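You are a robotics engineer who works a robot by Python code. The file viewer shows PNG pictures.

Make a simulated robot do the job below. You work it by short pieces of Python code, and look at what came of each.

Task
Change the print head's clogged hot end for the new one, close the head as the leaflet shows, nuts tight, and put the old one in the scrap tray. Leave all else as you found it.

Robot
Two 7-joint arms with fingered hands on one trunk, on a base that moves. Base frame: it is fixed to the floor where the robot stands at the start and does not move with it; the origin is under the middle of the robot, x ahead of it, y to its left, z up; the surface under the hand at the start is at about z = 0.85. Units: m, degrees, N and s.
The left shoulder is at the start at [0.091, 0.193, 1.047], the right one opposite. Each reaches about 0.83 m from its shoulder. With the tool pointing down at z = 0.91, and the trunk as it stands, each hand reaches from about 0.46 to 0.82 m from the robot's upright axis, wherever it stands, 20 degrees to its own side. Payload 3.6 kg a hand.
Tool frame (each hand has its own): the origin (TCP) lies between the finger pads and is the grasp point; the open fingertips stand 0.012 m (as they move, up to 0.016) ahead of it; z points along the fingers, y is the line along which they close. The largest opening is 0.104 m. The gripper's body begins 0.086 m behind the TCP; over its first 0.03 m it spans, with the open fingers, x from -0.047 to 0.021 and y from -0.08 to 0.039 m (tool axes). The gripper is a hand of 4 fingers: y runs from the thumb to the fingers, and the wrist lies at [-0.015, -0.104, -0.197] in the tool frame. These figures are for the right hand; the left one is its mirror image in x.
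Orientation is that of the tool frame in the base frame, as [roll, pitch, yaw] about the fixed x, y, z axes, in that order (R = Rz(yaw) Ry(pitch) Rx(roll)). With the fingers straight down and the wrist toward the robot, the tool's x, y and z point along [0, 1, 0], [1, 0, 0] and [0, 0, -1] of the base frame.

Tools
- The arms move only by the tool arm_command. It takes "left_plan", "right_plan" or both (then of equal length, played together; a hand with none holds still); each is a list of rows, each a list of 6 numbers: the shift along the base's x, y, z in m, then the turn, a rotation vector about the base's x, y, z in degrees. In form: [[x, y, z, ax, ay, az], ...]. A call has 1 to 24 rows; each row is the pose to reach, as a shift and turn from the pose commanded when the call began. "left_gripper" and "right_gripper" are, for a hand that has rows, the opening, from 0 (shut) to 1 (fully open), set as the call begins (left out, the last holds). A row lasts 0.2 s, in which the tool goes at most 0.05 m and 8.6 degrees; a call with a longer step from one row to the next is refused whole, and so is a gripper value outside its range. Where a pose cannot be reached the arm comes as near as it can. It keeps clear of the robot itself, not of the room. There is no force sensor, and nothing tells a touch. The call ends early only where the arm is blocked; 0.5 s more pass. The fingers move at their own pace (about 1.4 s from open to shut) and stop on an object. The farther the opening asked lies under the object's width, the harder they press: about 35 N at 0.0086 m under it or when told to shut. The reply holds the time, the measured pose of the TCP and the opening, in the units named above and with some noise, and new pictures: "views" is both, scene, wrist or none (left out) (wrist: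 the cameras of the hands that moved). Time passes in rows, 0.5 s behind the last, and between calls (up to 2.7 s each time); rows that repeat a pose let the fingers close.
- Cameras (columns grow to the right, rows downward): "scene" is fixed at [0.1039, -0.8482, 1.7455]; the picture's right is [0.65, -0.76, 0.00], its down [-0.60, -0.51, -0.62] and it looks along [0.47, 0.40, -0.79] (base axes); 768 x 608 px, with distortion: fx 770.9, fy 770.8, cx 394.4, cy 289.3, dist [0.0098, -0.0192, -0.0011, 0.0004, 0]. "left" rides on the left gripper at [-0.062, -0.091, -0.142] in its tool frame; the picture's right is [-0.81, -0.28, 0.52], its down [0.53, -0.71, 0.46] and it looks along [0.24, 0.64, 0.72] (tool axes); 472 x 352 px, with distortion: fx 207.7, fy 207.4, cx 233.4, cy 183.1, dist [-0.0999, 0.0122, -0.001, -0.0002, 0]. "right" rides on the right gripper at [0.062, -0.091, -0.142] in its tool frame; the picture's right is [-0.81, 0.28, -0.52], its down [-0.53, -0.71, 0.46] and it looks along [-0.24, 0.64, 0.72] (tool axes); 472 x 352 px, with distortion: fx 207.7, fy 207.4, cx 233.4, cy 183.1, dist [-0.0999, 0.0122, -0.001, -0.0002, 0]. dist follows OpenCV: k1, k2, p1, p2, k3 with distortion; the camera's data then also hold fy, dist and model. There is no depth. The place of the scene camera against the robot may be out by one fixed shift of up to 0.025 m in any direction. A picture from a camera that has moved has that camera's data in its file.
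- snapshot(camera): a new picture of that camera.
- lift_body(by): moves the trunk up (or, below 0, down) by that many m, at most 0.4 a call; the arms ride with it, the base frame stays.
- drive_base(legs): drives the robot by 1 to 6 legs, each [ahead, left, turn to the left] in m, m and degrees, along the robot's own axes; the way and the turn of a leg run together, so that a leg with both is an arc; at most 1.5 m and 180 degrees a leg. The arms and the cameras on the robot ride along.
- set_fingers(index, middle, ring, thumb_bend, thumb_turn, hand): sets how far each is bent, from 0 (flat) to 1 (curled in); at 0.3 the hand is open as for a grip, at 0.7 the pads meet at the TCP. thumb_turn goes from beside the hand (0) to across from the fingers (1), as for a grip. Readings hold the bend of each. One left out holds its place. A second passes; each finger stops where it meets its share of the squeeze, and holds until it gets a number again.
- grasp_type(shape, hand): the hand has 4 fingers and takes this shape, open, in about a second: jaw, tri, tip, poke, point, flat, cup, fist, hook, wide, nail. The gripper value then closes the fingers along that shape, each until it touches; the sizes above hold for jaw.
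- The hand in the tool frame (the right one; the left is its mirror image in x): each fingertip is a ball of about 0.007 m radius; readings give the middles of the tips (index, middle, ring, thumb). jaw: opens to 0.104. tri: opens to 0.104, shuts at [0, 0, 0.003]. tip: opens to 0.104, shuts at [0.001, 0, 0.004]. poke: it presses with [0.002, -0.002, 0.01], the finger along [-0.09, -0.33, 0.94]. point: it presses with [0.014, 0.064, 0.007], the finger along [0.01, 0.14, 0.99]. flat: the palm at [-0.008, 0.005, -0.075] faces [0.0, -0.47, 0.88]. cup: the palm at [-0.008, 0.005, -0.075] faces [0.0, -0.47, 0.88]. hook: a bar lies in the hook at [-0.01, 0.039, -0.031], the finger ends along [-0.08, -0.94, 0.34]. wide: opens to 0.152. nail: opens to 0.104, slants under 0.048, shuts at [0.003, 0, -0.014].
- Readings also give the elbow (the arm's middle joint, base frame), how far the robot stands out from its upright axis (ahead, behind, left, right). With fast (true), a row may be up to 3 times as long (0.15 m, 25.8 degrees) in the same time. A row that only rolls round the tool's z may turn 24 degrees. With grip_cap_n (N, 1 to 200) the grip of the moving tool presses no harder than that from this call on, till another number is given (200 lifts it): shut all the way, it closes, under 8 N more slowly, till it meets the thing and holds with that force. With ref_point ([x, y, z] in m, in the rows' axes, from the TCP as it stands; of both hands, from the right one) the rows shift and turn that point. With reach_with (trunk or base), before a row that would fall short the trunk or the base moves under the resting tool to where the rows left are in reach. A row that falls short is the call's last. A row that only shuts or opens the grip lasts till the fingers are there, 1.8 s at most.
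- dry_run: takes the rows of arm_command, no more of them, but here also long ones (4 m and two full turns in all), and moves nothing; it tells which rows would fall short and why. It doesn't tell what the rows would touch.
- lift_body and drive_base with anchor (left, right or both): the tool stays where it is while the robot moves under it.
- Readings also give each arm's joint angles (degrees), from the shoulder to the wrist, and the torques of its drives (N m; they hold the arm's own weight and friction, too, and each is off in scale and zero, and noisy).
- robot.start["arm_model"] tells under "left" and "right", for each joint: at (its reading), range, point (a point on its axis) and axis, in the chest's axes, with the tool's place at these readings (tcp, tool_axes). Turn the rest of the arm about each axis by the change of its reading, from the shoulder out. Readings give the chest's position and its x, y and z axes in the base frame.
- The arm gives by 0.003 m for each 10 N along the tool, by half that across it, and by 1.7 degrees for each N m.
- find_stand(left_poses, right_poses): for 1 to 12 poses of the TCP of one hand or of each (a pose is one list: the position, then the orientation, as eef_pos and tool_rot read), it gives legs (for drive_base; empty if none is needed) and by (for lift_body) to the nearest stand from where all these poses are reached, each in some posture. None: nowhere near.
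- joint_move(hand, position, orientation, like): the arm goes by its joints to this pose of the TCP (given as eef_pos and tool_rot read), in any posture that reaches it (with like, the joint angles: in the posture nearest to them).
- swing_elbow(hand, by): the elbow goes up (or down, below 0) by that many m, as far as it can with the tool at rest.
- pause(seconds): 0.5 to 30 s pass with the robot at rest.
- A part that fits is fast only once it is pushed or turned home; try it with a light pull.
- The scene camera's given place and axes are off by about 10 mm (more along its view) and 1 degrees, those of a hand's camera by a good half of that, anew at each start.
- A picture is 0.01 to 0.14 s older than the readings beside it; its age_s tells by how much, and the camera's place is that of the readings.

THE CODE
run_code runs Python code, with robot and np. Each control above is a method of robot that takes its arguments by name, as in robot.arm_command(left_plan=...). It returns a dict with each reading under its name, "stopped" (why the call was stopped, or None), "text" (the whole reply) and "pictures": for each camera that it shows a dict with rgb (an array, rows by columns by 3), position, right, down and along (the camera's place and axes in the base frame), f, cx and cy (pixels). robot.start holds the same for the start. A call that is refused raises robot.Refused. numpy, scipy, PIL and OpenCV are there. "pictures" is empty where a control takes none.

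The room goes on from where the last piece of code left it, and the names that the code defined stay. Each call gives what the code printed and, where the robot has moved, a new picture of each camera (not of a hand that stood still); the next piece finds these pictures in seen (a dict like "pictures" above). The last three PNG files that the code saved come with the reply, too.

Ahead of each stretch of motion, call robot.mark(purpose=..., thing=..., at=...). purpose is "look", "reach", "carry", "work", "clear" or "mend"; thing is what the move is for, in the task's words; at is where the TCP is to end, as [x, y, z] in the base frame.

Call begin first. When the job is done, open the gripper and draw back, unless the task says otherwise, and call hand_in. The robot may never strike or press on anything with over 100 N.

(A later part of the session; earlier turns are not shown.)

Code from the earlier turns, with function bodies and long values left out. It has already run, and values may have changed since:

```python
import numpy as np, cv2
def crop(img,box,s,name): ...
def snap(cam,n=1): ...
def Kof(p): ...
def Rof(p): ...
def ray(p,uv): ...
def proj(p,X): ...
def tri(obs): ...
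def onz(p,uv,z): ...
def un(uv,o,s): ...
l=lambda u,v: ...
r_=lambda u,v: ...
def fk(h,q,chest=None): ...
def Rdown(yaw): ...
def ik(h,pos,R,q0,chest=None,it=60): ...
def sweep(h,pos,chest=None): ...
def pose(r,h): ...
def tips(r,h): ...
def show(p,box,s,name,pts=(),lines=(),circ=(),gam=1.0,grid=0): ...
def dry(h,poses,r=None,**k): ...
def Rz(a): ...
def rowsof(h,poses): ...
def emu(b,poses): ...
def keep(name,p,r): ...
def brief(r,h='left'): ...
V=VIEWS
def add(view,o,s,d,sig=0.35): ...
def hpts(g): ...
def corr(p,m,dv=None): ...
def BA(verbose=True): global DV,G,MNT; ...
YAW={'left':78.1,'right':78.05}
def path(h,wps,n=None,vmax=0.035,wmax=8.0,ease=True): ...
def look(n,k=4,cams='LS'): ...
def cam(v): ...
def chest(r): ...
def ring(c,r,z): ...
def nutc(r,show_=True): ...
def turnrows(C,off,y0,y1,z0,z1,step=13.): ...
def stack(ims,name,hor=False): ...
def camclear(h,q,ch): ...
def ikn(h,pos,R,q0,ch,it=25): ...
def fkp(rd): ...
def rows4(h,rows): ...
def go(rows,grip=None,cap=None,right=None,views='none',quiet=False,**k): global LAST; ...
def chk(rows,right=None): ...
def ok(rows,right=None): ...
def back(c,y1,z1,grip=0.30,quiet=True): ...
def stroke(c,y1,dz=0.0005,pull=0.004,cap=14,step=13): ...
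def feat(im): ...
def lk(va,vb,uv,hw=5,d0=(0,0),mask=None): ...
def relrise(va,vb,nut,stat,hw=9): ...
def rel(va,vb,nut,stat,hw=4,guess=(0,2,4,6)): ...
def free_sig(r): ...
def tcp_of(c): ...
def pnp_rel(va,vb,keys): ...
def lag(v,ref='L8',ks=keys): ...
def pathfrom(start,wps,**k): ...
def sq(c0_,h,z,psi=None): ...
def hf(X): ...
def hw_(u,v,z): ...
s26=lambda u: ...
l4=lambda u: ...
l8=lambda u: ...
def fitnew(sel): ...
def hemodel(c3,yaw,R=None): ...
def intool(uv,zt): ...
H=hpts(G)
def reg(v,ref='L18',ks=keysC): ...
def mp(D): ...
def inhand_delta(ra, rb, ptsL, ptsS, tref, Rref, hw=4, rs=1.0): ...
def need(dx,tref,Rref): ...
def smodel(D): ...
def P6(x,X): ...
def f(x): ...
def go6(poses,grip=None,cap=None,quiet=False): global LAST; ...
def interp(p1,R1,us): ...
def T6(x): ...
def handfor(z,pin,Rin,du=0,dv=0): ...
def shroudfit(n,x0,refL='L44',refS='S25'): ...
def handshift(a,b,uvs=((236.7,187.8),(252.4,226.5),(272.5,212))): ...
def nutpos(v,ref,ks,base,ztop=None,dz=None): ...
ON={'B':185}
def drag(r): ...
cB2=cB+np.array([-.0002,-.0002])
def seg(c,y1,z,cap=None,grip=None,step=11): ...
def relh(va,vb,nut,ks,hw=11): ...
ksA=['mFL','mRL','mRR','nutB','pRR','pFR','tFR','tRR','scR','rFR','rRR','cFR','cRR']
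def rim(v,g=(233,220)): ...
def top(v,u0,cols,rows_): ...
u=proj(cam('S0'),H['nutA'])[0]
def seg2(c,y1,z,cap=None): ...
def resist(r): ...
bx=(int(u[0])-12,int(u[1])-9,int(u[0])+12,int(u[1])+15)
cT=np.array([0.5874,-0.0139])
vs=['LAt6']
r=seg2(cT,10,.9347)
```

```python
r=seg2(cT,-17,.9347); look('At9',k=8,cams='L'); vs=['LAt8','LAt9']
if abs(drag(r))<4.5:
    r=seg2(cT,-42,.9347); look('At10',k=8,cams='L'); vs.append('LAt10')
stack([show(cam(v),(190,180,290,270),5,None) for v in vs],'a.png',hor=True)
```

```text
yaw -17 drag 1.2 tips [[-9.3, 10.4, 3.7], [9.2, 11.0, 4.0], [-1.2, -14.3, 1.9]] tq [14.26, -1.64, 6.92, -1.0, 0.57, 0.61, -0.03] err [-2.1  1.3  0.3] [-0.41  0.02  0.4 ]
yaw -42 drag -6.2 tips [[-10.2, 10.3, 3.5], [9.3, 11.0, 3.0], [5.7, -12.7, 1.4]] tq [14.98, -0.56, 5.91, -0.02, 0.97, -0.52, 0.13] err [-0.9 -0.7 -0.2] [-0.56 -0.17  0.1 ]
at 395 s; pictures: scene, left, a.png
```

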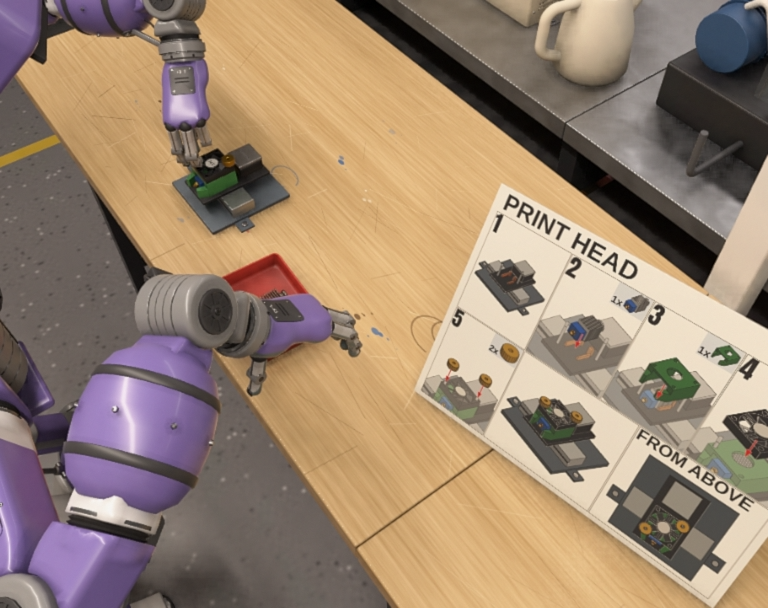

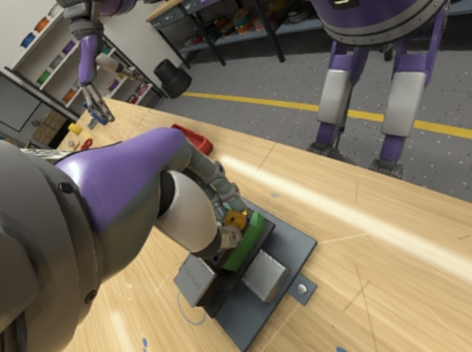

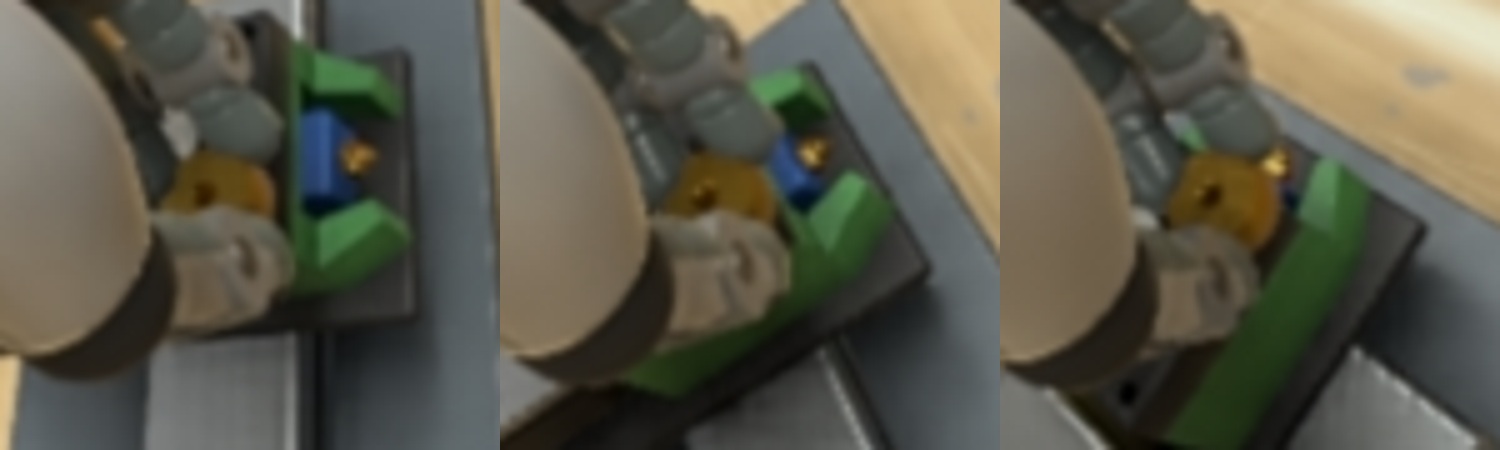

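```python
ON['A']=1572
y0=YAW['left']; rows=[(cT[0],cT[1],.9347,y0),(cT[0],cT[1],.9355,y0)]+[(cT[0],cT[1],.937,y) for y in [y0+8]+list(np.linspace(y0+8,95,8)[1:])]+[(cT[0],cT[1],.9355,102.5),(cT[0],cT[1],.9345,105)]
ok(rows); go(rows,grip=.30)
look('74',k=24)
print(rim('L74'),relh('L73','L74','nutA',ksA),relh('L71','L74','nutA',ksA))
for a in ['S71','S73']:
  for k in ['nutA','nutB']:
    X=np.array(H[k])-([0,0,.004] if 'nut' in k else 0)
    print(a,k,lk(a,'S74',proj(cam('S71'),X)[0],6),lk(a,'S74',proj(cam('S71'),X)[0],5))
stack([show(cam(v),bx,16,None,gam=.7) for v in ['S0','S71','S73','S74']],'b.png',hor=True)
stack([show(cam(v),(215,200,255,240),12,None,gam=.7) for v in ['L71','L73','L74']],'a.png',hor=True)
```

```text
stopped None t 398.9 left [0.5876, -0.0128, 0.9362] [179.8, -0.1, 105.0] w 0.0301 q [149.8, 36.0, -104.1, 129.3, 74.0, -95.7, 117.7]
  tips [[-0.0095, 0.0235, 0.0036], [0.0095, 0.0232, 0.0045], [0.025, -0.0073, -0.0556], [0.0006, -0.0236, 0.0038]] bend [0.58, 0.58, 0.95, 0.59, 1.0] tq [12.71, -0.58, 5.1, -1.92, -0.44, -0.15, 0.04] elbow [0.5072, 0.2566, 1.1839] chest [0.1779, -0.0328, 1.0836]
  err mm [0.2 1.1 1.7] fk err [-1.1  1.2  1.3] deg [ 0.15 -0.17 -0.  ]
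(array([234.9056, 220.7342]), np.float64(328.5262498833499)) dz 0.01 side -0.16 q 0.979 pnp 0.08/13 dz -0.28 side -0.21 q 0.959 pnp 0.06/13
S71 nutA (array([0.0102, 0.1302]), np.float64(0.9576280521415387)) (array([0.0025, 0.107 ]), np.float64(0.9367548253291731))
S71 nutB (array([ 0.0031, -0.0196]), np.float64(0.9904037523685888)) (array([ 0.0057, -0.0187]), np.float64(0.9856881697723926))
S73 nutA (array([-0.0248,  0.042 ]), np.float64(0.9747244217987127)) (array([0.0345, 0.0107]), np.float64(0.9577138661825944))
S73 nutB (array([ 0.0137, -0.0089]), np.float64(0.9892575946392556)) (array([ 0.014 , -0.0096]), np.float64(0.9832980659700337))
at 399 s; pictures: scene, left, b.png, a.png
```

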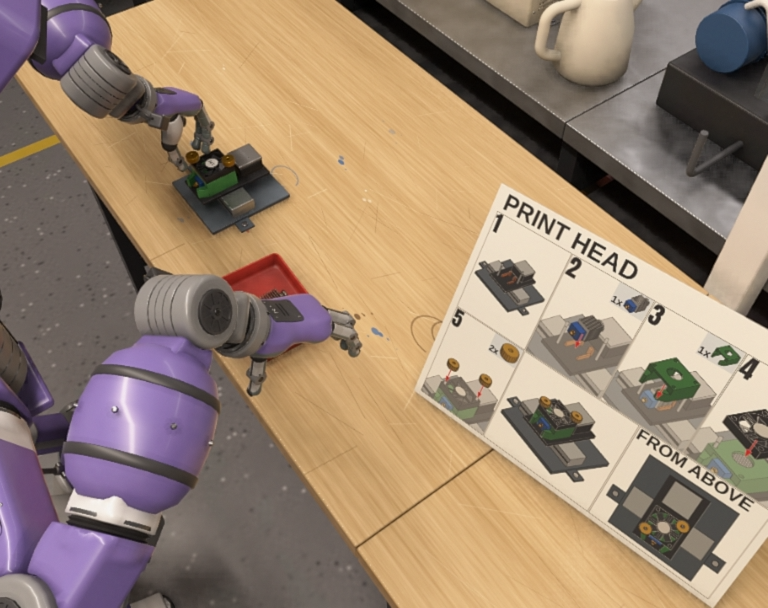

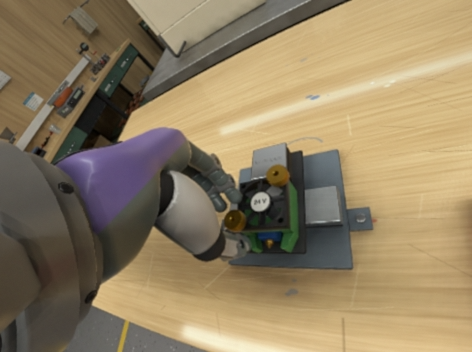

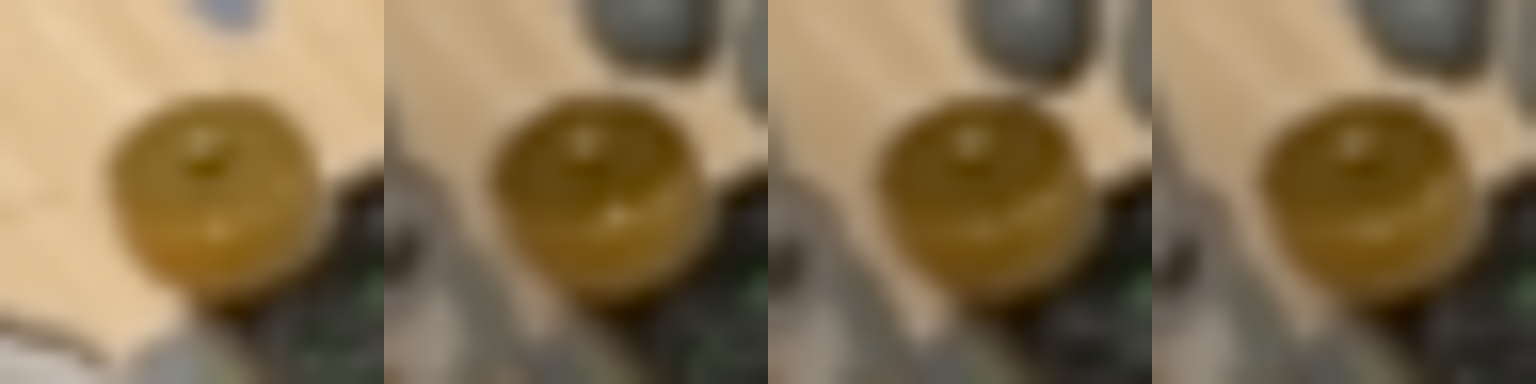

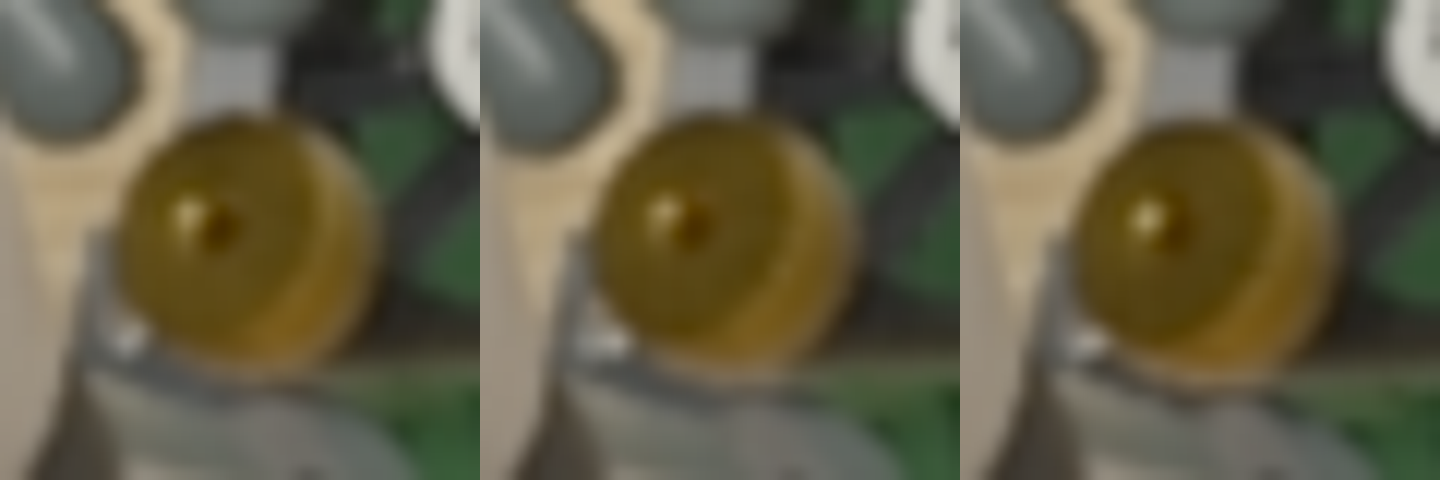

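```python
cT=np.array([0.5876,-0.0144])
go([(cT[0],cT[1],.9343,105)],quiet=True)
r=go([(cT[0],cT[1],.9343,y) for y in(105,101,93,85,78)],grip=0,cap=32); nutc(r); print('drag',drag(r))
look('At11',k=8,cams='L')
stack([show(cam(v),(190,180,290,270),5,None) for v in ['LAt2','LAt11']],'a.png',hor=True)
```

```text
stopped None t 401.2 left [0.5797, -0.013, 0.9334] [179.9, -0.2, 77.6] w 0.0055 q [148.9, 46.7, -103.6, 134.7, 68.0, -80.3, 90.3]
  tips [[-0.0095, -0.0031, -0.0001], [0.0142, 0.0078, 0.0015], [0.0254, -0.0062, -0.0642], [-0.0054, -0.0035, 0.0004]] bend [0.73, 0.7, 1.0, 0.69, 1.0] tq [13.96, -0.61, 6.49, -6.96, -3.67, 0.57, 0.41] elbow [0.4872, 0.307, 1.1635] chest [0.1761, -0.0315, 1.0838]
  err mm [-7.9  1.4 -0.9] fk err [-8.4  2.9 -0.4] deg [ 0.17 -0.14 -0.4 ]
  circle tool [-5.3 18.9 22.4] world [ 0.5971 -0.0222  0.9328]
drag 7.750000000000001
at 401 s; pictures: scene, left, a.png
```

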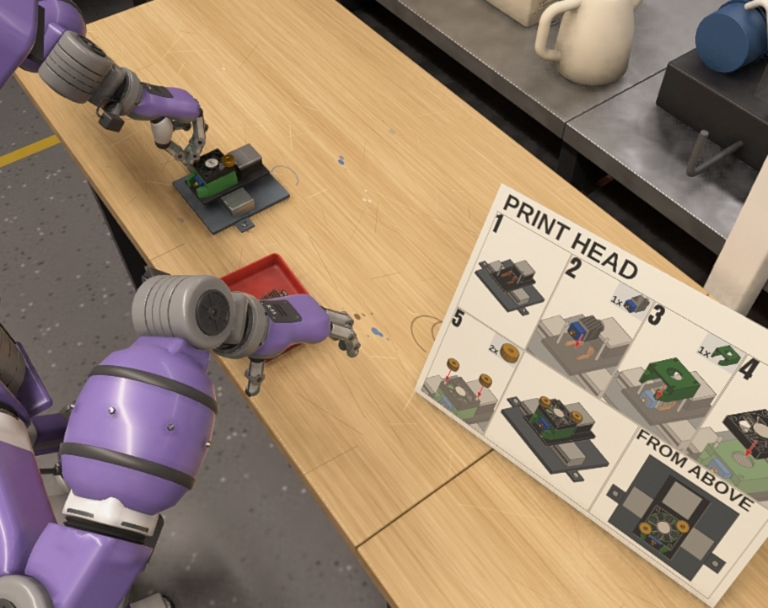

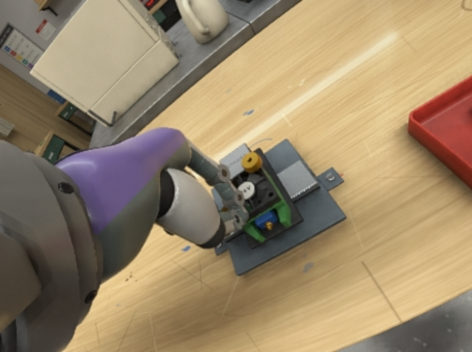

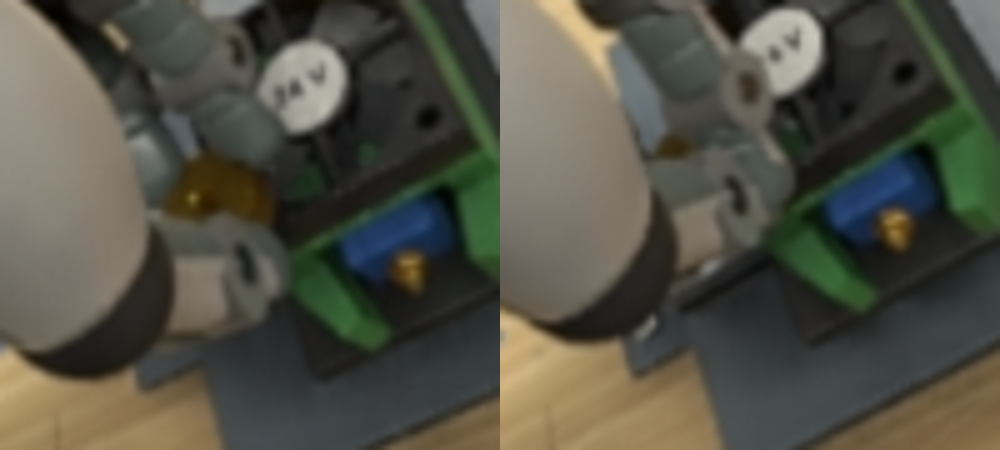

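```python
robot.mark(purpose="mend",thing="front nut (grip again at 20 N)",at=[float(cT[0]),float(cT[1]),0.9346])
go([(.582,-.0135,.9355,78)],grip=.30,cap=20,quiet=True)
r=go([(.584,-.014,.9375,82),(cT[0],cT[1],.937,90),(cT[0],cT[1],.9346,95)])
look('75',k=24)
print(rim('L75'),relh('L74','L75','nutA',ksA))
for a in ['S73','S74']:
  for k in ['nutA','nutB']:
    X=np.array(H[k])-([0,0,.004] if 'nut' in k else 0)
    print(a,k,lk(a,'S75',proj(cam('S71'),X)[0],6),lk(a,'S75',proj(cam('S71'),X)[0],5))
stack([show(cam(v),bx,16,None,gam=.7) for v in ['S0','S73','S74','S75']],'b.png',hor=True)
for v in ['S73','S74','S75']:
    print(v); print(V[v]['rgb'][int(u[1])-3:int(u[1])+7,int(u[0])-5:int(u[0])+7,1].round().astype(int))
```

```text
stopped None t 403.2 left [0.5876, -0.015, 0.9352] [-179.9, -0.1, 95.1] w 0.0302 q [149.9, 39.8, -104.0, 131.4, 71.3, -90.2, 107.9]
  tips [[-0.0088, 0.0236, 0.0041], [0.0093, 0.0231, 0.0044], [0.0246, -0.0078, -0.0563], [0.0003, -0.0239, 0.0027]] bend [0.58, 0.58, 0.95, 0.59, 1.0] tq [12.49, -1.65, 4.98, -1.94, -0.63, -0.2, 0.11] elbow [0.502, 0.2786, 1.1768] chest [0.179, -0.0339, 1.0823]
  err mm [ 0.  -0.6  0.6] fk err [-0.5 -0.2  0.1] deg [0.09 0.11 0.1 ]
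(array([234.0651, 221.1166]), np.float64(319.43284521815895)) dz -1.11 side 0.37 q 0.879 pnp 0.20/12
S73 nutA (array([0.0127, 0.073 ]), np.float64(0.9564366256801333)) (array([0.0985, 0.014 ]), np.float64(0.9312163813838683))
S73 nutB (array([-0.0017, -0.0012]), np.float64(0.9932752091873494)) (array([-0.001 ,  0.0071]), np.float64(0.9901876584493484))
S74 nutA (array([0.0463, 0.0316]), np.float64(0.965023655390804)) (array([0.0918, 0.0016]), np.float64(0.9336853030073846))
S74 nutB (array([-0.0222,  0.0089]), np.float64(0.9952673669434002)) (array([-0.0236,  0.0195]), np.float64(0.9935587487669588))
S73
[[143 145 133 105  76  66  61  56  49  61 101 135]
 [130 108  70  50  41  45  43  38  37  40  58  99]
 [ 98  60  38  38  49  69  58  42  40  40  35  61]
 [ 66  40  40  42  47  63  50  40  41  41  37  49]
 [ 54  40  42  42  37  34  32  39  41  40  41  53]
 [ 48  39  42  43  41  38  37  39  41  42  49  58]
 [ 58  42  41  42  42  41  40  40  48  58  68  63]
 [ 69  50  45  46  47  50  53  52  62  66  63  58]
 [ 80  56  51  52  54  59  65  58  55  56  55  54]
 [ 92  64  50  48  48  49  50  48  48  51  52  49]]
S74
[[140 142 132 109  84  68  65  62  66  79 120 138]
 [128 107  79  54  45  45  43  37  35  42  69 104]
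 [ 96  59  41  38  48  68  57  43  40  40  39  63]
 [ 64  39  39  42  51  65  49  39  41  42  37  48]
 [ 52  39  42  42  41  36  30  36  41  41  43  52]
 [ 45  39  42  42  41  39  38  40  42  44  59  67]
 [ 55  40  42  42  42  42  42  43  48  56  71  68]
 [ 70  48  47  47  48  52  57  59  63  63  65  62]
 [ 82  54  50  53  55  61  70  70  59  58  58  58]
 [ 92  63  49  49  49  51  52  52  49  52  56  57]]
S75
[[151 151 140 114  88  72  69  68  74  90 119 143]
 [138 115  85  60  51  52  48  43  42  49  70 107]
 [107  66  47  45  57  77  65  48  45  44  40  65]
 [ 74  46  45  50  59  72  55  43  45  45  38  47]
 [ 60  46  47  48  46  39  32  39  43  42  40  48]
 [ 53  46  47  48  46  41  40  42  43  43  51  60]
 [ 62  47  48  49  48  46  43  44  50  56  71  66]
 [ 72  50  49  52  54  57  53  60  67  67  67  62]
 [ 84  54  49  52  58  65  63  69  64  62  61  58]
 [ 97  62  46  46  48  51  53  54  54  57  59  58]]
at 403 s; pictures: scene, left, b.png
```

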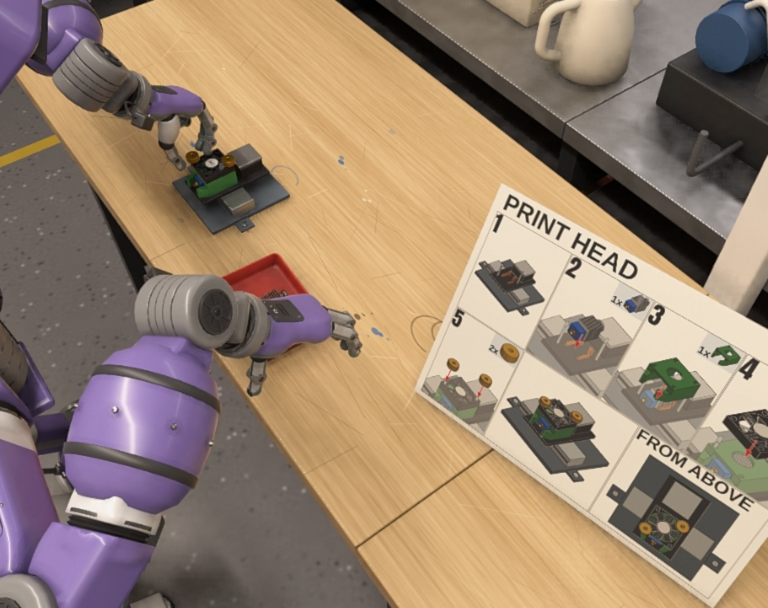

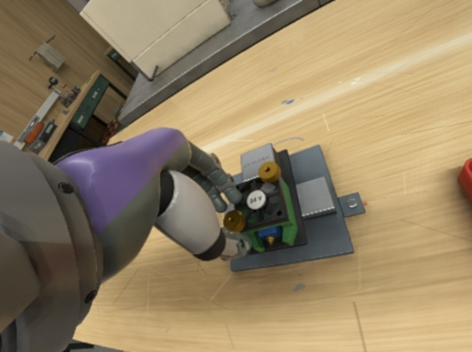

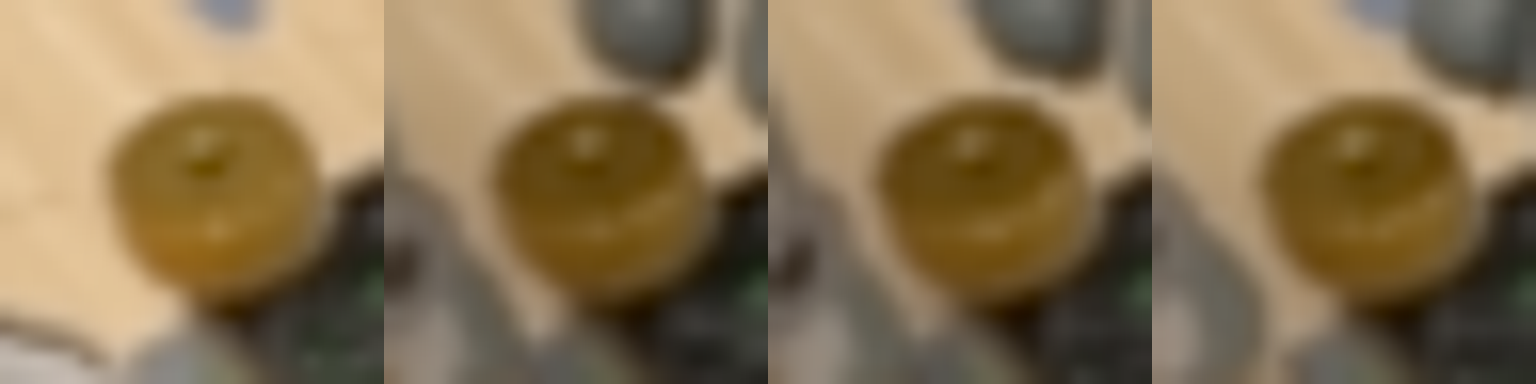

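```python
robot.mark(purpose="work",thing="front nut (tighten)",at=[float(cT[0]),float(cT[1]),0.9346])
r=go([(cT[0],cT[1],.9346,y) for y in(95,91,83,75,67,62)],grip=0,cap=20); nutc(r); print('drag',drag(r))
look('At12',k=8,cams='L')
stack([show(cam(v),(190,180,290,270),5,None) for v in ['LAt6','LAt7','LAt12']],'a.png',hor=True)
```

```text
stopped None t 405.5 left [0.5855, -0.0148, 0.9354] [179.8, 0.1, 62.2] w 0.0079 q [147.7, 52.4, -102.9, 133.3, 69.6, -69.7, 70.8]
  tips [[-0.0082, 0.0127, 0.0044], [0.0098, 0.0109, 0.0038], [0.0249, -0.0059, -0.0649], [-0.006, -0.0138, 0.0033]] bend [0.66, 0.67, 1.0, 0.67, 0.99] tq [12.27, -1.36, 5.27, -2.69, -0.98, 0.05, -0.04] elbow [0.4755, 0.3366, 1.1521] chest [0.1777, -0.0343, 1.0839]
  err mm [-2.1 -0.4  0.8] fk err [-1.8 -0.5  0.7] deg [-0.18 -0.13  0.2 ]
  circle tool [-0.4  0.  14.9] world [ 0.5853 -0.0152  0.9316]
drag 6.8
at 406 s; pictures: scene, left, a.png
```

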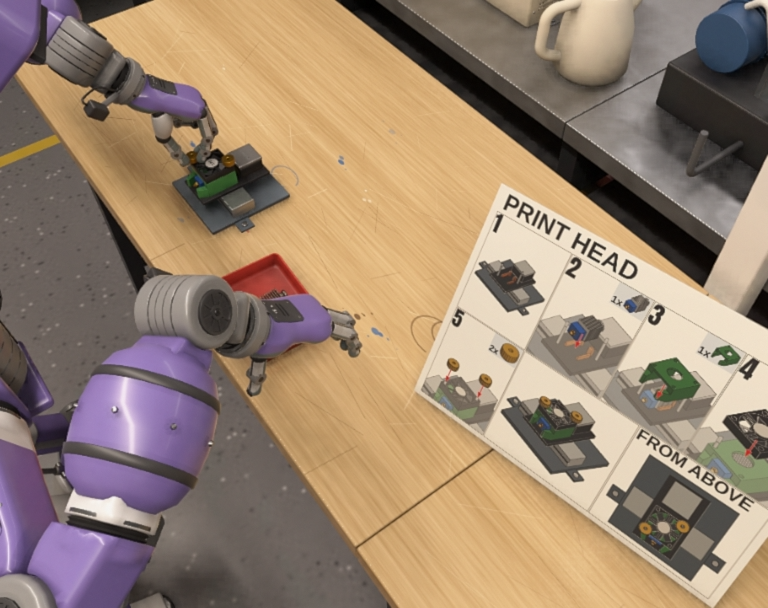

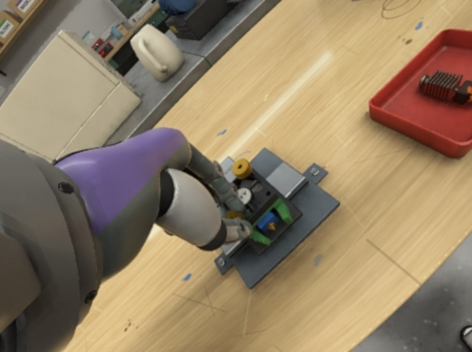

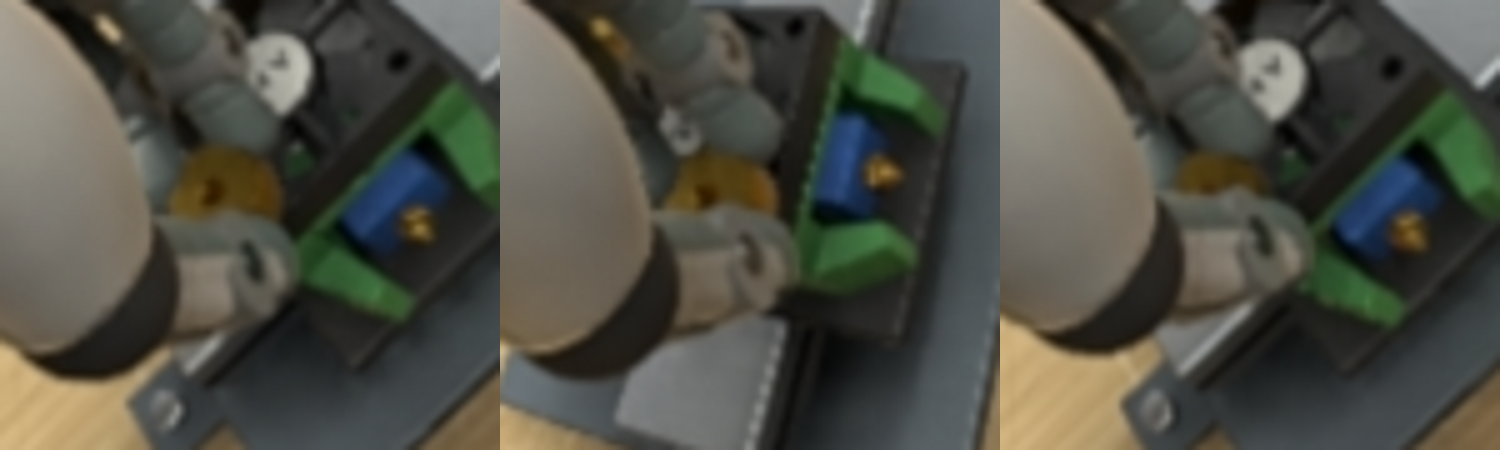

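```python
robot.mark(purpose="reach",thing="rear nut (check that it is tight)",at=[float(cB2[0]),float(cB2[1]),0.934])
st=(cT[0],cT[1],.9346,62)
rows=[st]+pathfrom(st,[(cT[0],cT[1],.944,62),(cT[0]+.003,cT[1]-.005,.953,65),(cB2[0]-.003,cB2[1]+.005,.953,77),(cB2[0],cB2[1],.946,80),(cB2[0],cB2[1],.940,80)],vmax=.016)+[(cB2[0],cB2[1],.936,80),(cB2[0],cB2[1],.934,80)]
ok(rows); r=go(rows,grip=.30)
look('76',k=24)
print(rim('L76'))
for v in ['S75','S76']:
    print(v); print(V[v]['rgb'][int(u[1])-3:int(u[1])+7,int(u[0])-5:int(u[0])+7,1].round().astype(int))
for a in ['S0','S75']:
  for k in ['nutA','nutB','mFR']:
    X=np.array(H[k])-([0,0,.004] if 'nut' in k else 0)
    print(a,k,lk(a,'S76',proj(cam('S71'),X)[0],6))
uc=proj(cam('S0'),H['fanc'])[0]; bxx=(int(uc[0])-45,int(uc[1])-45,int(uc[0])+45,int(uc[1])+35)
stack([show(cam(v),bxx,6,None,gam=.7) for v in ['S0','S76']],'b.png',hor=True)
stack([show(cam(v),(195,180,285,270),6,None,gam=.7) for v in ['L75','L76']],'a.png',hor=True)
```

```text
stopped None t 408.9 left [0.6168, -0.0623, 0.935] [-179.9, -0.2, 79.9] w 0.0294 q [147.1, 36.2, -103.3, 122.4, 68.5, -79.7, 91.2]
  tips [[-0.0085, 0.0227, 0.0041], [0.009, 0.0221, 0.0044], [0.0251, -0.0068, -0.0555], [-0.0005, -0.0237, 0.0034]] bend [0.58, 0.58, 0.95, 0.59, 1.0] tq [13.89, -1.1, 5.41, -1.72, -0.58, 0.02, 0.12] elbow [0.5104, 0.2591, 1.1685] chest [0.1786, -0.0341, 1.0821]
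  err mm [-1.  -0.6  1. ] fk err [-0.7 -0.4 -0.2] deg [ 0.21  0.06 -0.1 ]
(array([233.299 , 220.6614]), np.float64(323.630067511503))
S75
[[151 151 140 114  88  72  69  68  74  90 119 143]
 [138 115  85  60  51  52  48  43  42  49  70 107]
 [107  66  47  45  57  77  65  48  45  44  40  65]
 [ 74  46  45  50  59  72  55  43  45  45  38  47]
 [ 60  46  47  48  46  39  32  39  43  42  40  48]
 [ 53  46  47  48  46  41  40  42  43  43  51  60]
 [ 62  47  48  49  48  46  43  44  50  56  71  66]
 [ 72  50  49  52  54  57  53  60  67  67  67  62]
 [ 84  54  49  52  58  65  63  69  64  62  61  58]
 [ 97  62  46  46  48  51  53  54  54  57  59  58]]
S76
[[129 128 117  94  72  58  57  57  61  64  58  57]
 [118  98  73  51  41  40  38  37  39  45  54  66]
 [ 91  57  41  39  44  58  49  40  41  41  49  61]
 [ 63  40  39  41  45  55  43  37  40  40  43  58]
 [ 53  41  41  41  38  32  28  35  39  38  42  60]
 [ 50  41  42  42  40  35  35  39  39  40  50  68]
 [ 62  45  42  42  40  38  37  41  47  53  68  73]
 [ 81  62  52  50  50  51  48  57  65  68  70  69]
 [ 93  75  69  67  67  69  66  72  68  68  67  68]
 [101  83  72  67  66  65  62  62  61  63  67  69]]
S0 nutA (array([ 0.0235, -0.1865]), np.float64(0.6496106130780157))
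S0 nutB (array([0.1569, 0.0481]), np.float64(0.8747000398835841))
S0 mFR (array([0.2281, 0.1786]), np.float64(0.9945764290049984))
S75 nutA (array([-0.1184, -0.1549]), np.float64(0.8198357161172698))
S75 nutB (array([0.0844, 0.0149]), np.float64(0.9623843816108204))
S75 mFR (array([-0.1306, -0.0288]), np.float64(0.9959471192053581))
at 409 s; pictures: scene, left, b.png, a.png
```

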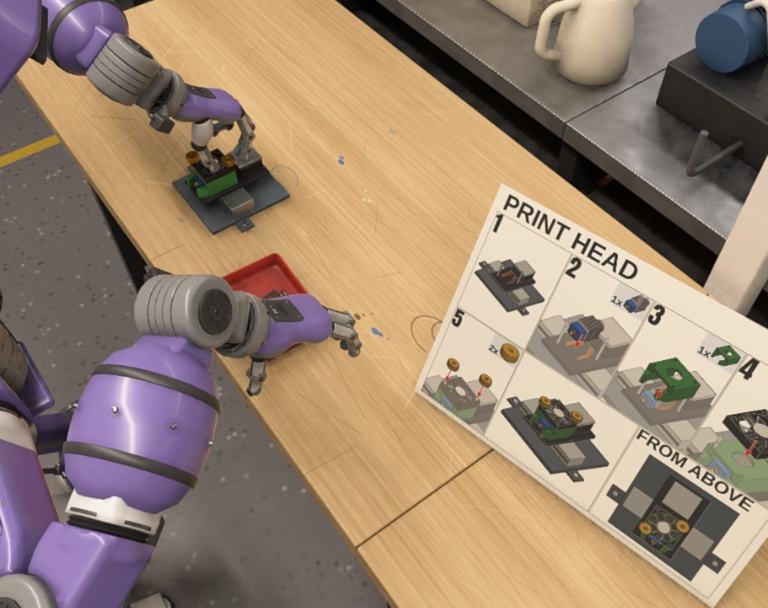

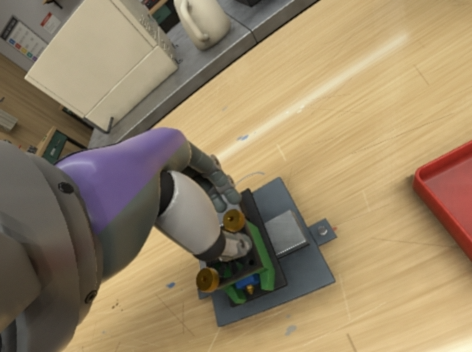

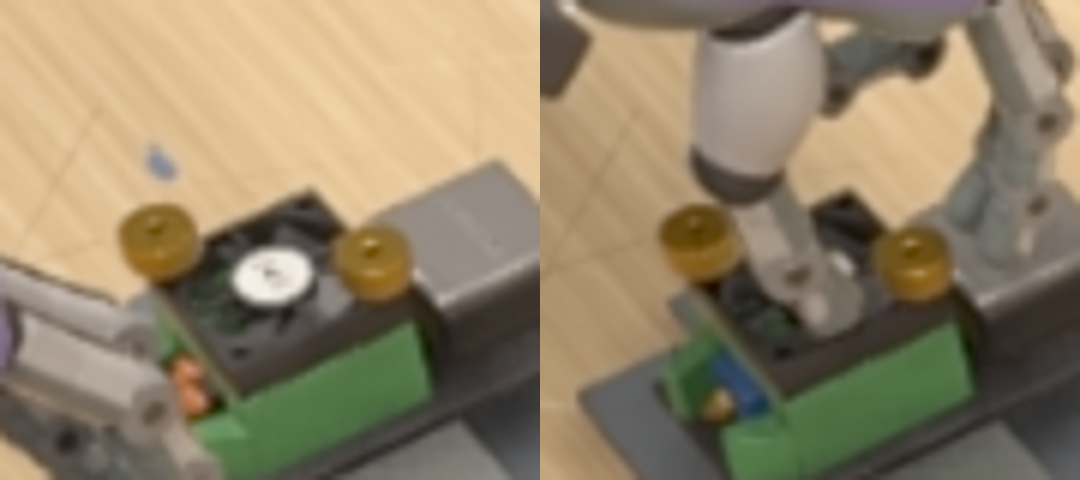

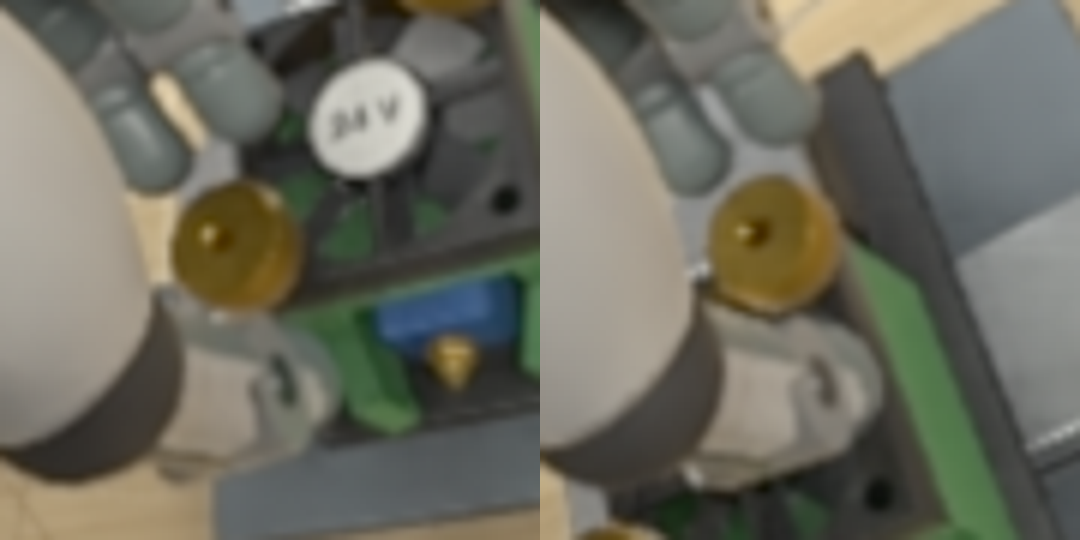

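```python
robot.mark(purpose="work",thing="rear nut (tighten)",at=[float(cB2[0]),float(cB2[1]),0.934])
r=go([(cB2[0],cB2[1],.934,y) for y in(80,76,68,60,52,47)],grip=0,cap=20); nutc(r); print('drag',drag(r))
look('Bx1',k=8,cams='L')
stack([show(cam(v),(190,180,290,270),5,None) for v in ['LBu2','LAt12','LBx1']],'a.png',hor=True)
```

```text
stopped None t 411.4 left [0.6168, -0.0619, 0.9351] [179.9, -0.4, 47.1] w 0.0093 q [145.7, 45.7, -102.9, 121.0, 75.7, -59.0, 51.2]
  tips [[-0.0097, 0.0102, 0.0039], [0.0107, 0.011, 0.0026], [0.0249, -0.0054, -0.0654], [-0.005, -0.0133, 0.0024]] bend [0.67, 0.68, 1.0, 0.66, 0.99] tq [14.5, -0.67, 6.81, -2.49, -0.9, 0.66, 0.01] elbow [0.4957, 0.303, 1.1508] chest [0.178, -0.0333, 1.0806]
  err mm [-1.  -0.2  1.1] fk err [-1.2  1.  -0.1] deg [ 0.22 -0.35  0.1 ]
  circle tool [ 0.9  0.1 14.6] world [ 0.6175 -0.0613  0.9321]
drag 5.5
at 411 s; pictures: scene, left, a.png
```

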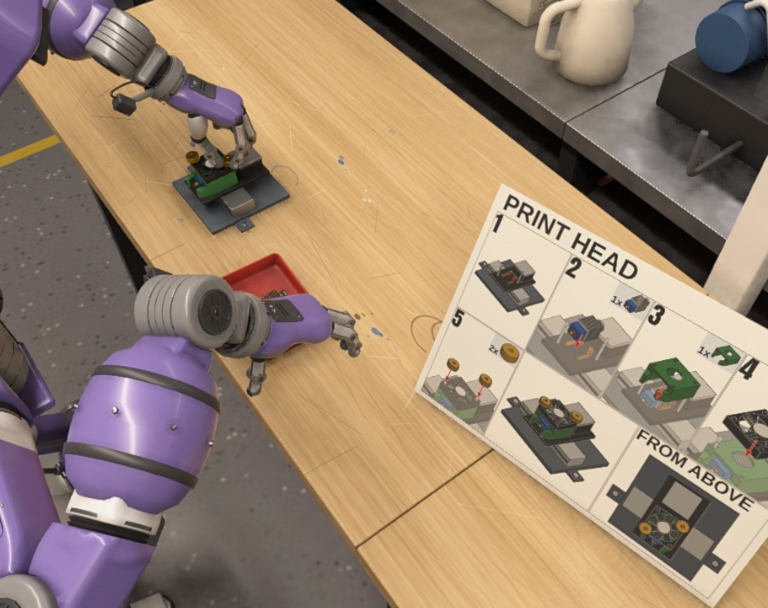

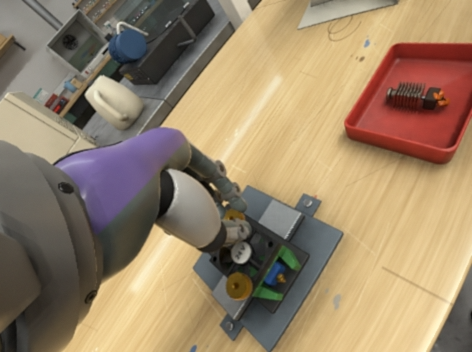

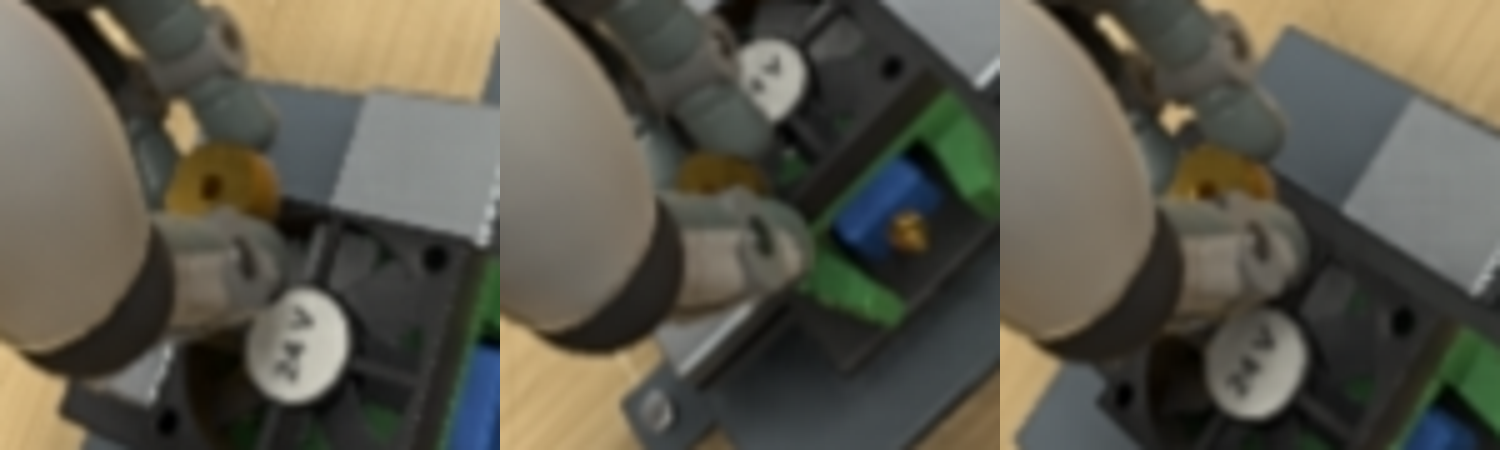

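```python
END=(.53,.20,1.0)
robot.mark(purpose="clear",thing="print head",at=list(END))
st=(cB2[0],cB2[1],.934,47)
rows=[st,(cB2[0],cB2[1],.941,47),(cB2[0],cB2[1],.955,48),(cB2[0]-.002,cB2[1]+.006,.972,50)]
ok(rows); go(rows,grip=.30,quiet=True)
rows=path('left',[(.605,-.02,.992,58),(END[0],END[1],END[2],85)],vmax=.04); ok(rows); r=go(rows,grip=1.0,cap=200)
look('77',k=24)
for a in ['S0','S13','S62']:
  print(a,[(k,lk(a,'S77',proj(cam('S0'),np.array(H[k])-([0,0,.004] if 'nut' in k else 0))[0],6)[0].round(2).tolist()) for k in ['nutA','nutB','fanc','mFR','rFR','scR']])
stack([show(cam(v),(160,125,300,245),5,None,gam=.8) for v in ['S0','S77']],'b.png',hor=True)
stack([show(cam(v),(0,0,768,608),1,None) for v in ['S0','S77']],'c.png',hor=True)
stack([show(cam('L77'),(0,0,472,352),2.5,None)],'a.png')
```

```text
stopped None t 415.7 left [0.5301, 0.2005, 1.0008] [-179.9, -0.2, 84.9] w 0.0977 q [153.8, 94.0, -84.0, 144.0, 86.7, -92.3, 55.3]
  tips [[-0.0096, 0.0536, 0.0036], [0.0089, 0.0588, 0.0041], [0.0242, -0.0071, -0.0552], [-0.0009, -0.0587, 0.0022]] bend [0.32, 0.3, 0.95, 0.34, 0.98] tq [4.5, -5.55, 4.04, -2.54, -0.45, 0.37, 0.16] elbow [0.3045, 0.4586, 1.0797] chest [0.1777, -0.0346, 1.0835]
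  err mm [0.1 0.5 0.8] fk err [-0.4 -0.   0.6] deg [ 0.21  0.08 -0.1 ]
S0 [('nutA', [0.04, -0.03]), ('nutB', [0.05, 0.02]), ('fanc', [0.1, 0.02]), ('mFR', [0.03, 0.01]), ('rFR', [0.01, 0.01]), ('scR', [-0.0, -0.01])]
S13 [('nutA', [2.48, 3.06]), ('nutB', [0.05, 0.02]), ('fanc', [0.1, 0.19]), ('mFR', [0.03, 0.01]), ('rFR', [0.0, 0.01]), ('scR', [0.0, 0.0])]
S62 [('nutA', [2.54, 3.13]), ('nutB', [0.03, -0.01]), ('fanc', [-0.01, 0.36]), ('mFR', [-0.01, -0.02]), ('rFR', [0.0, 0.01]), ('scR', [0.0, -0.0])]
at 444 s; pictures: scene, left, b.png, c.png, a.png
```

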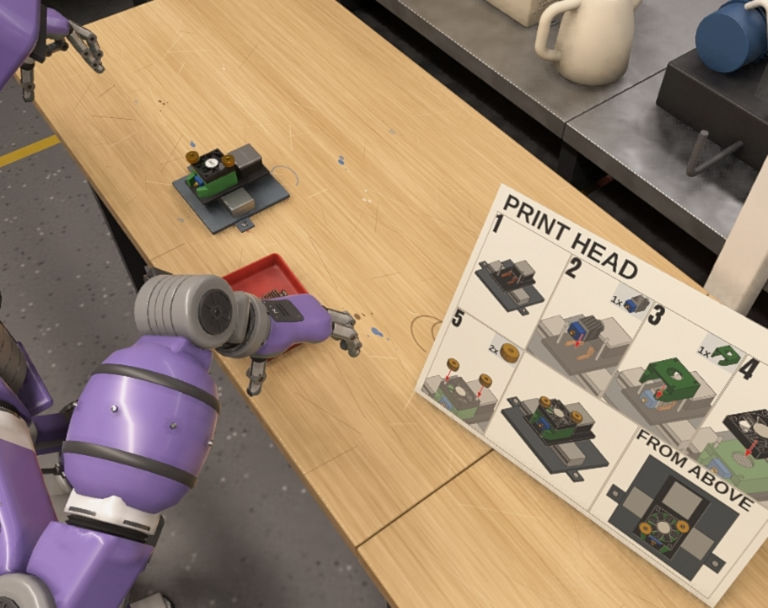

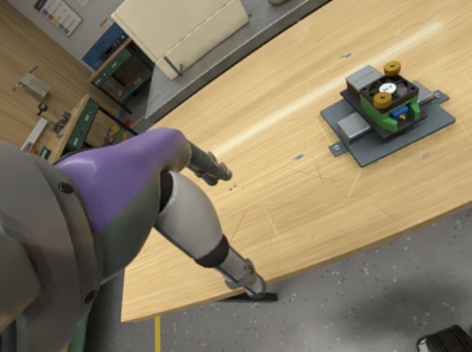

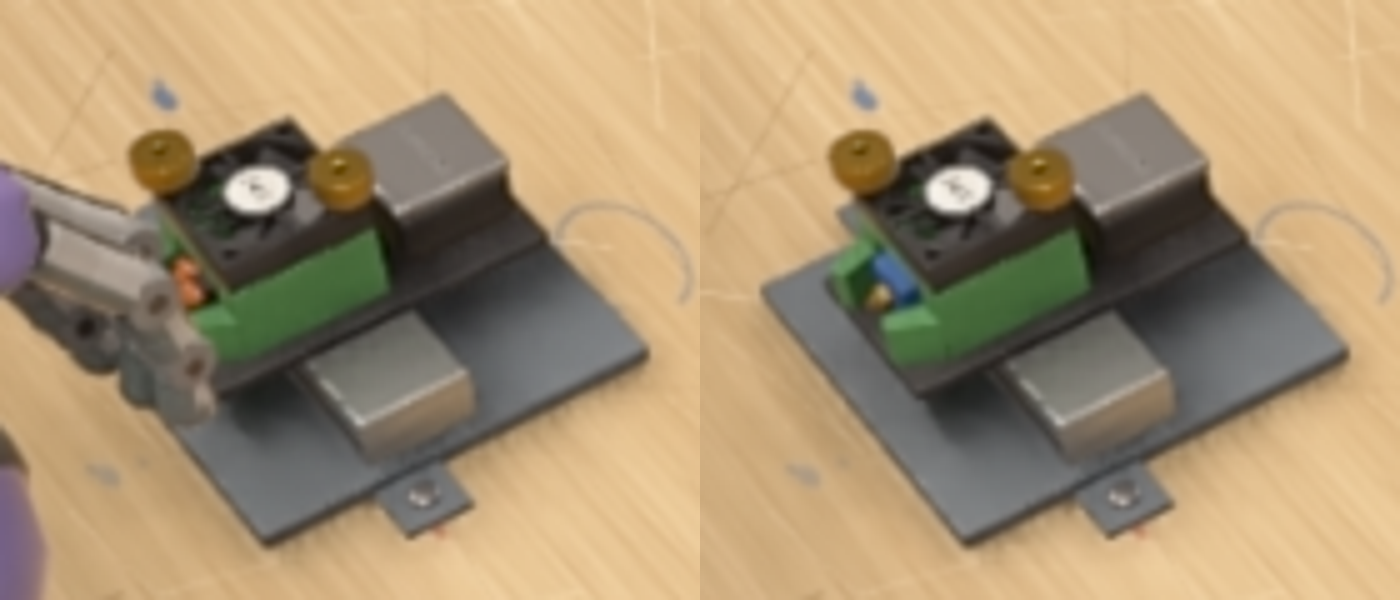

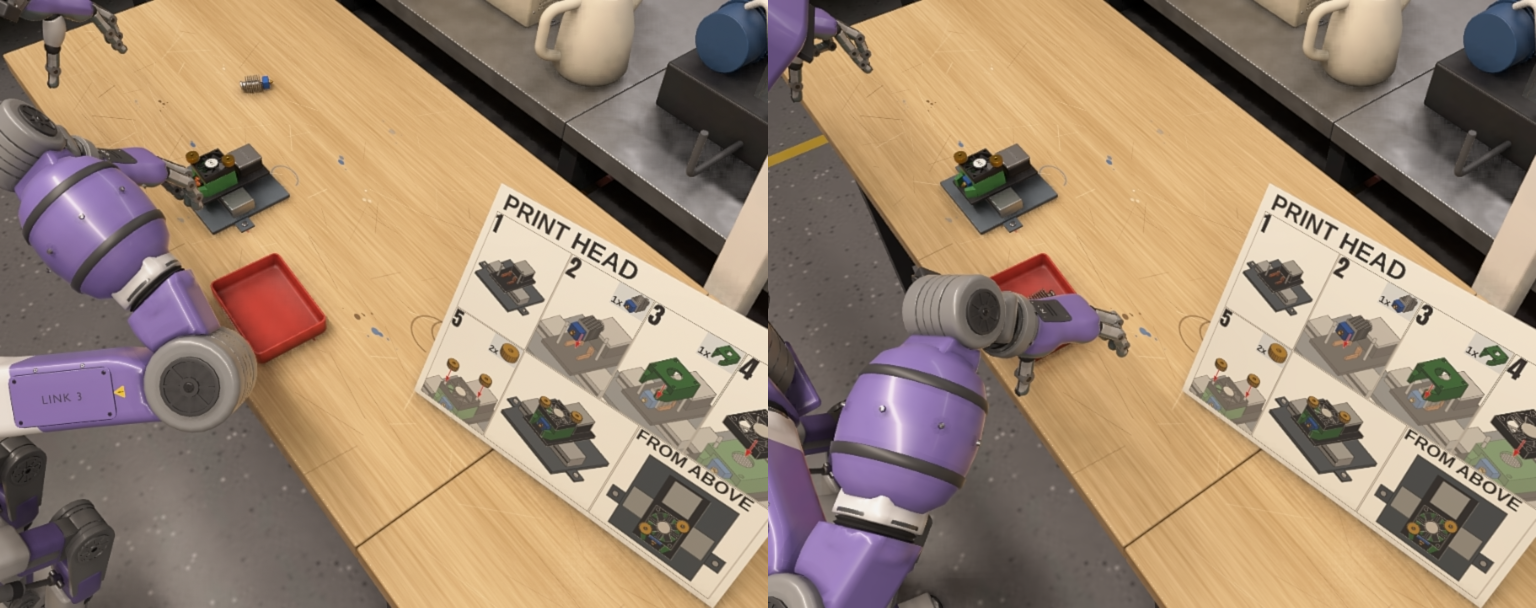

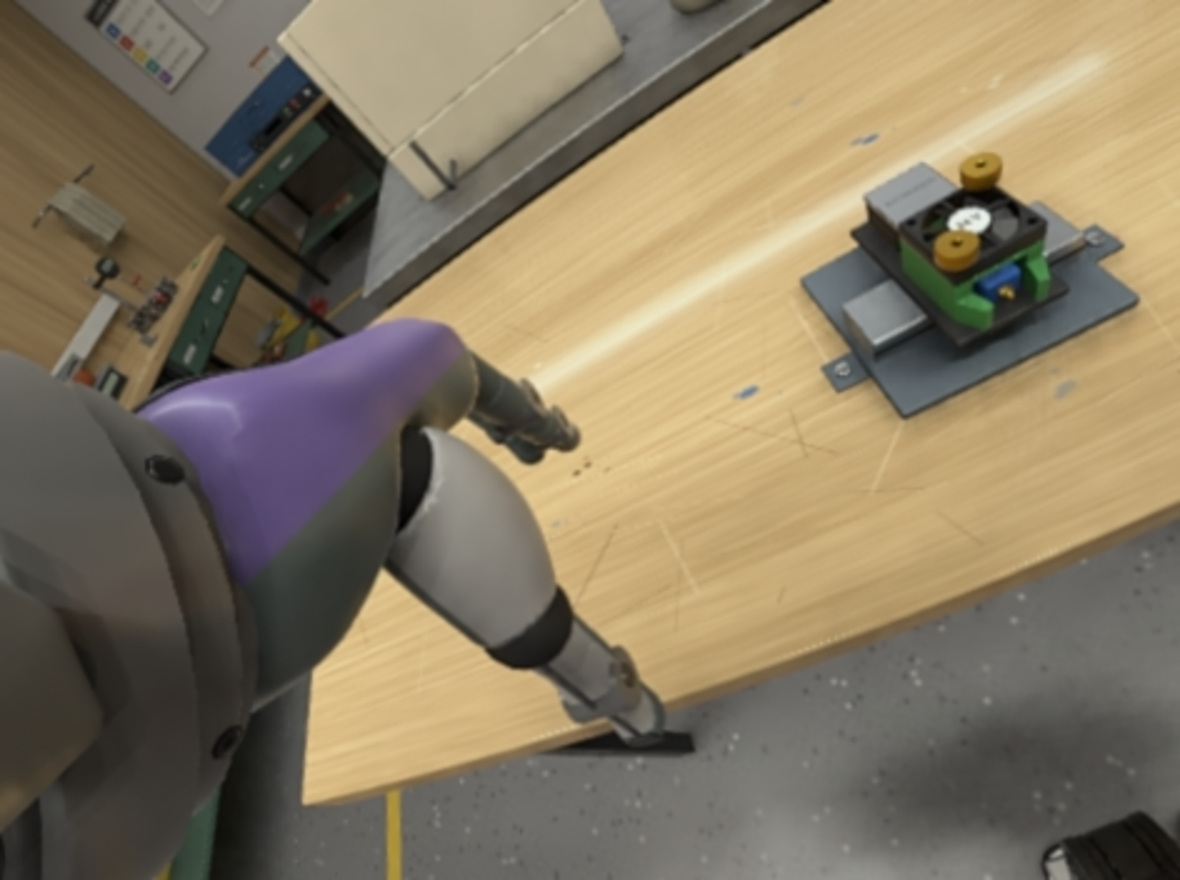

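Request:
hand_in()

```text
Handed in.
```

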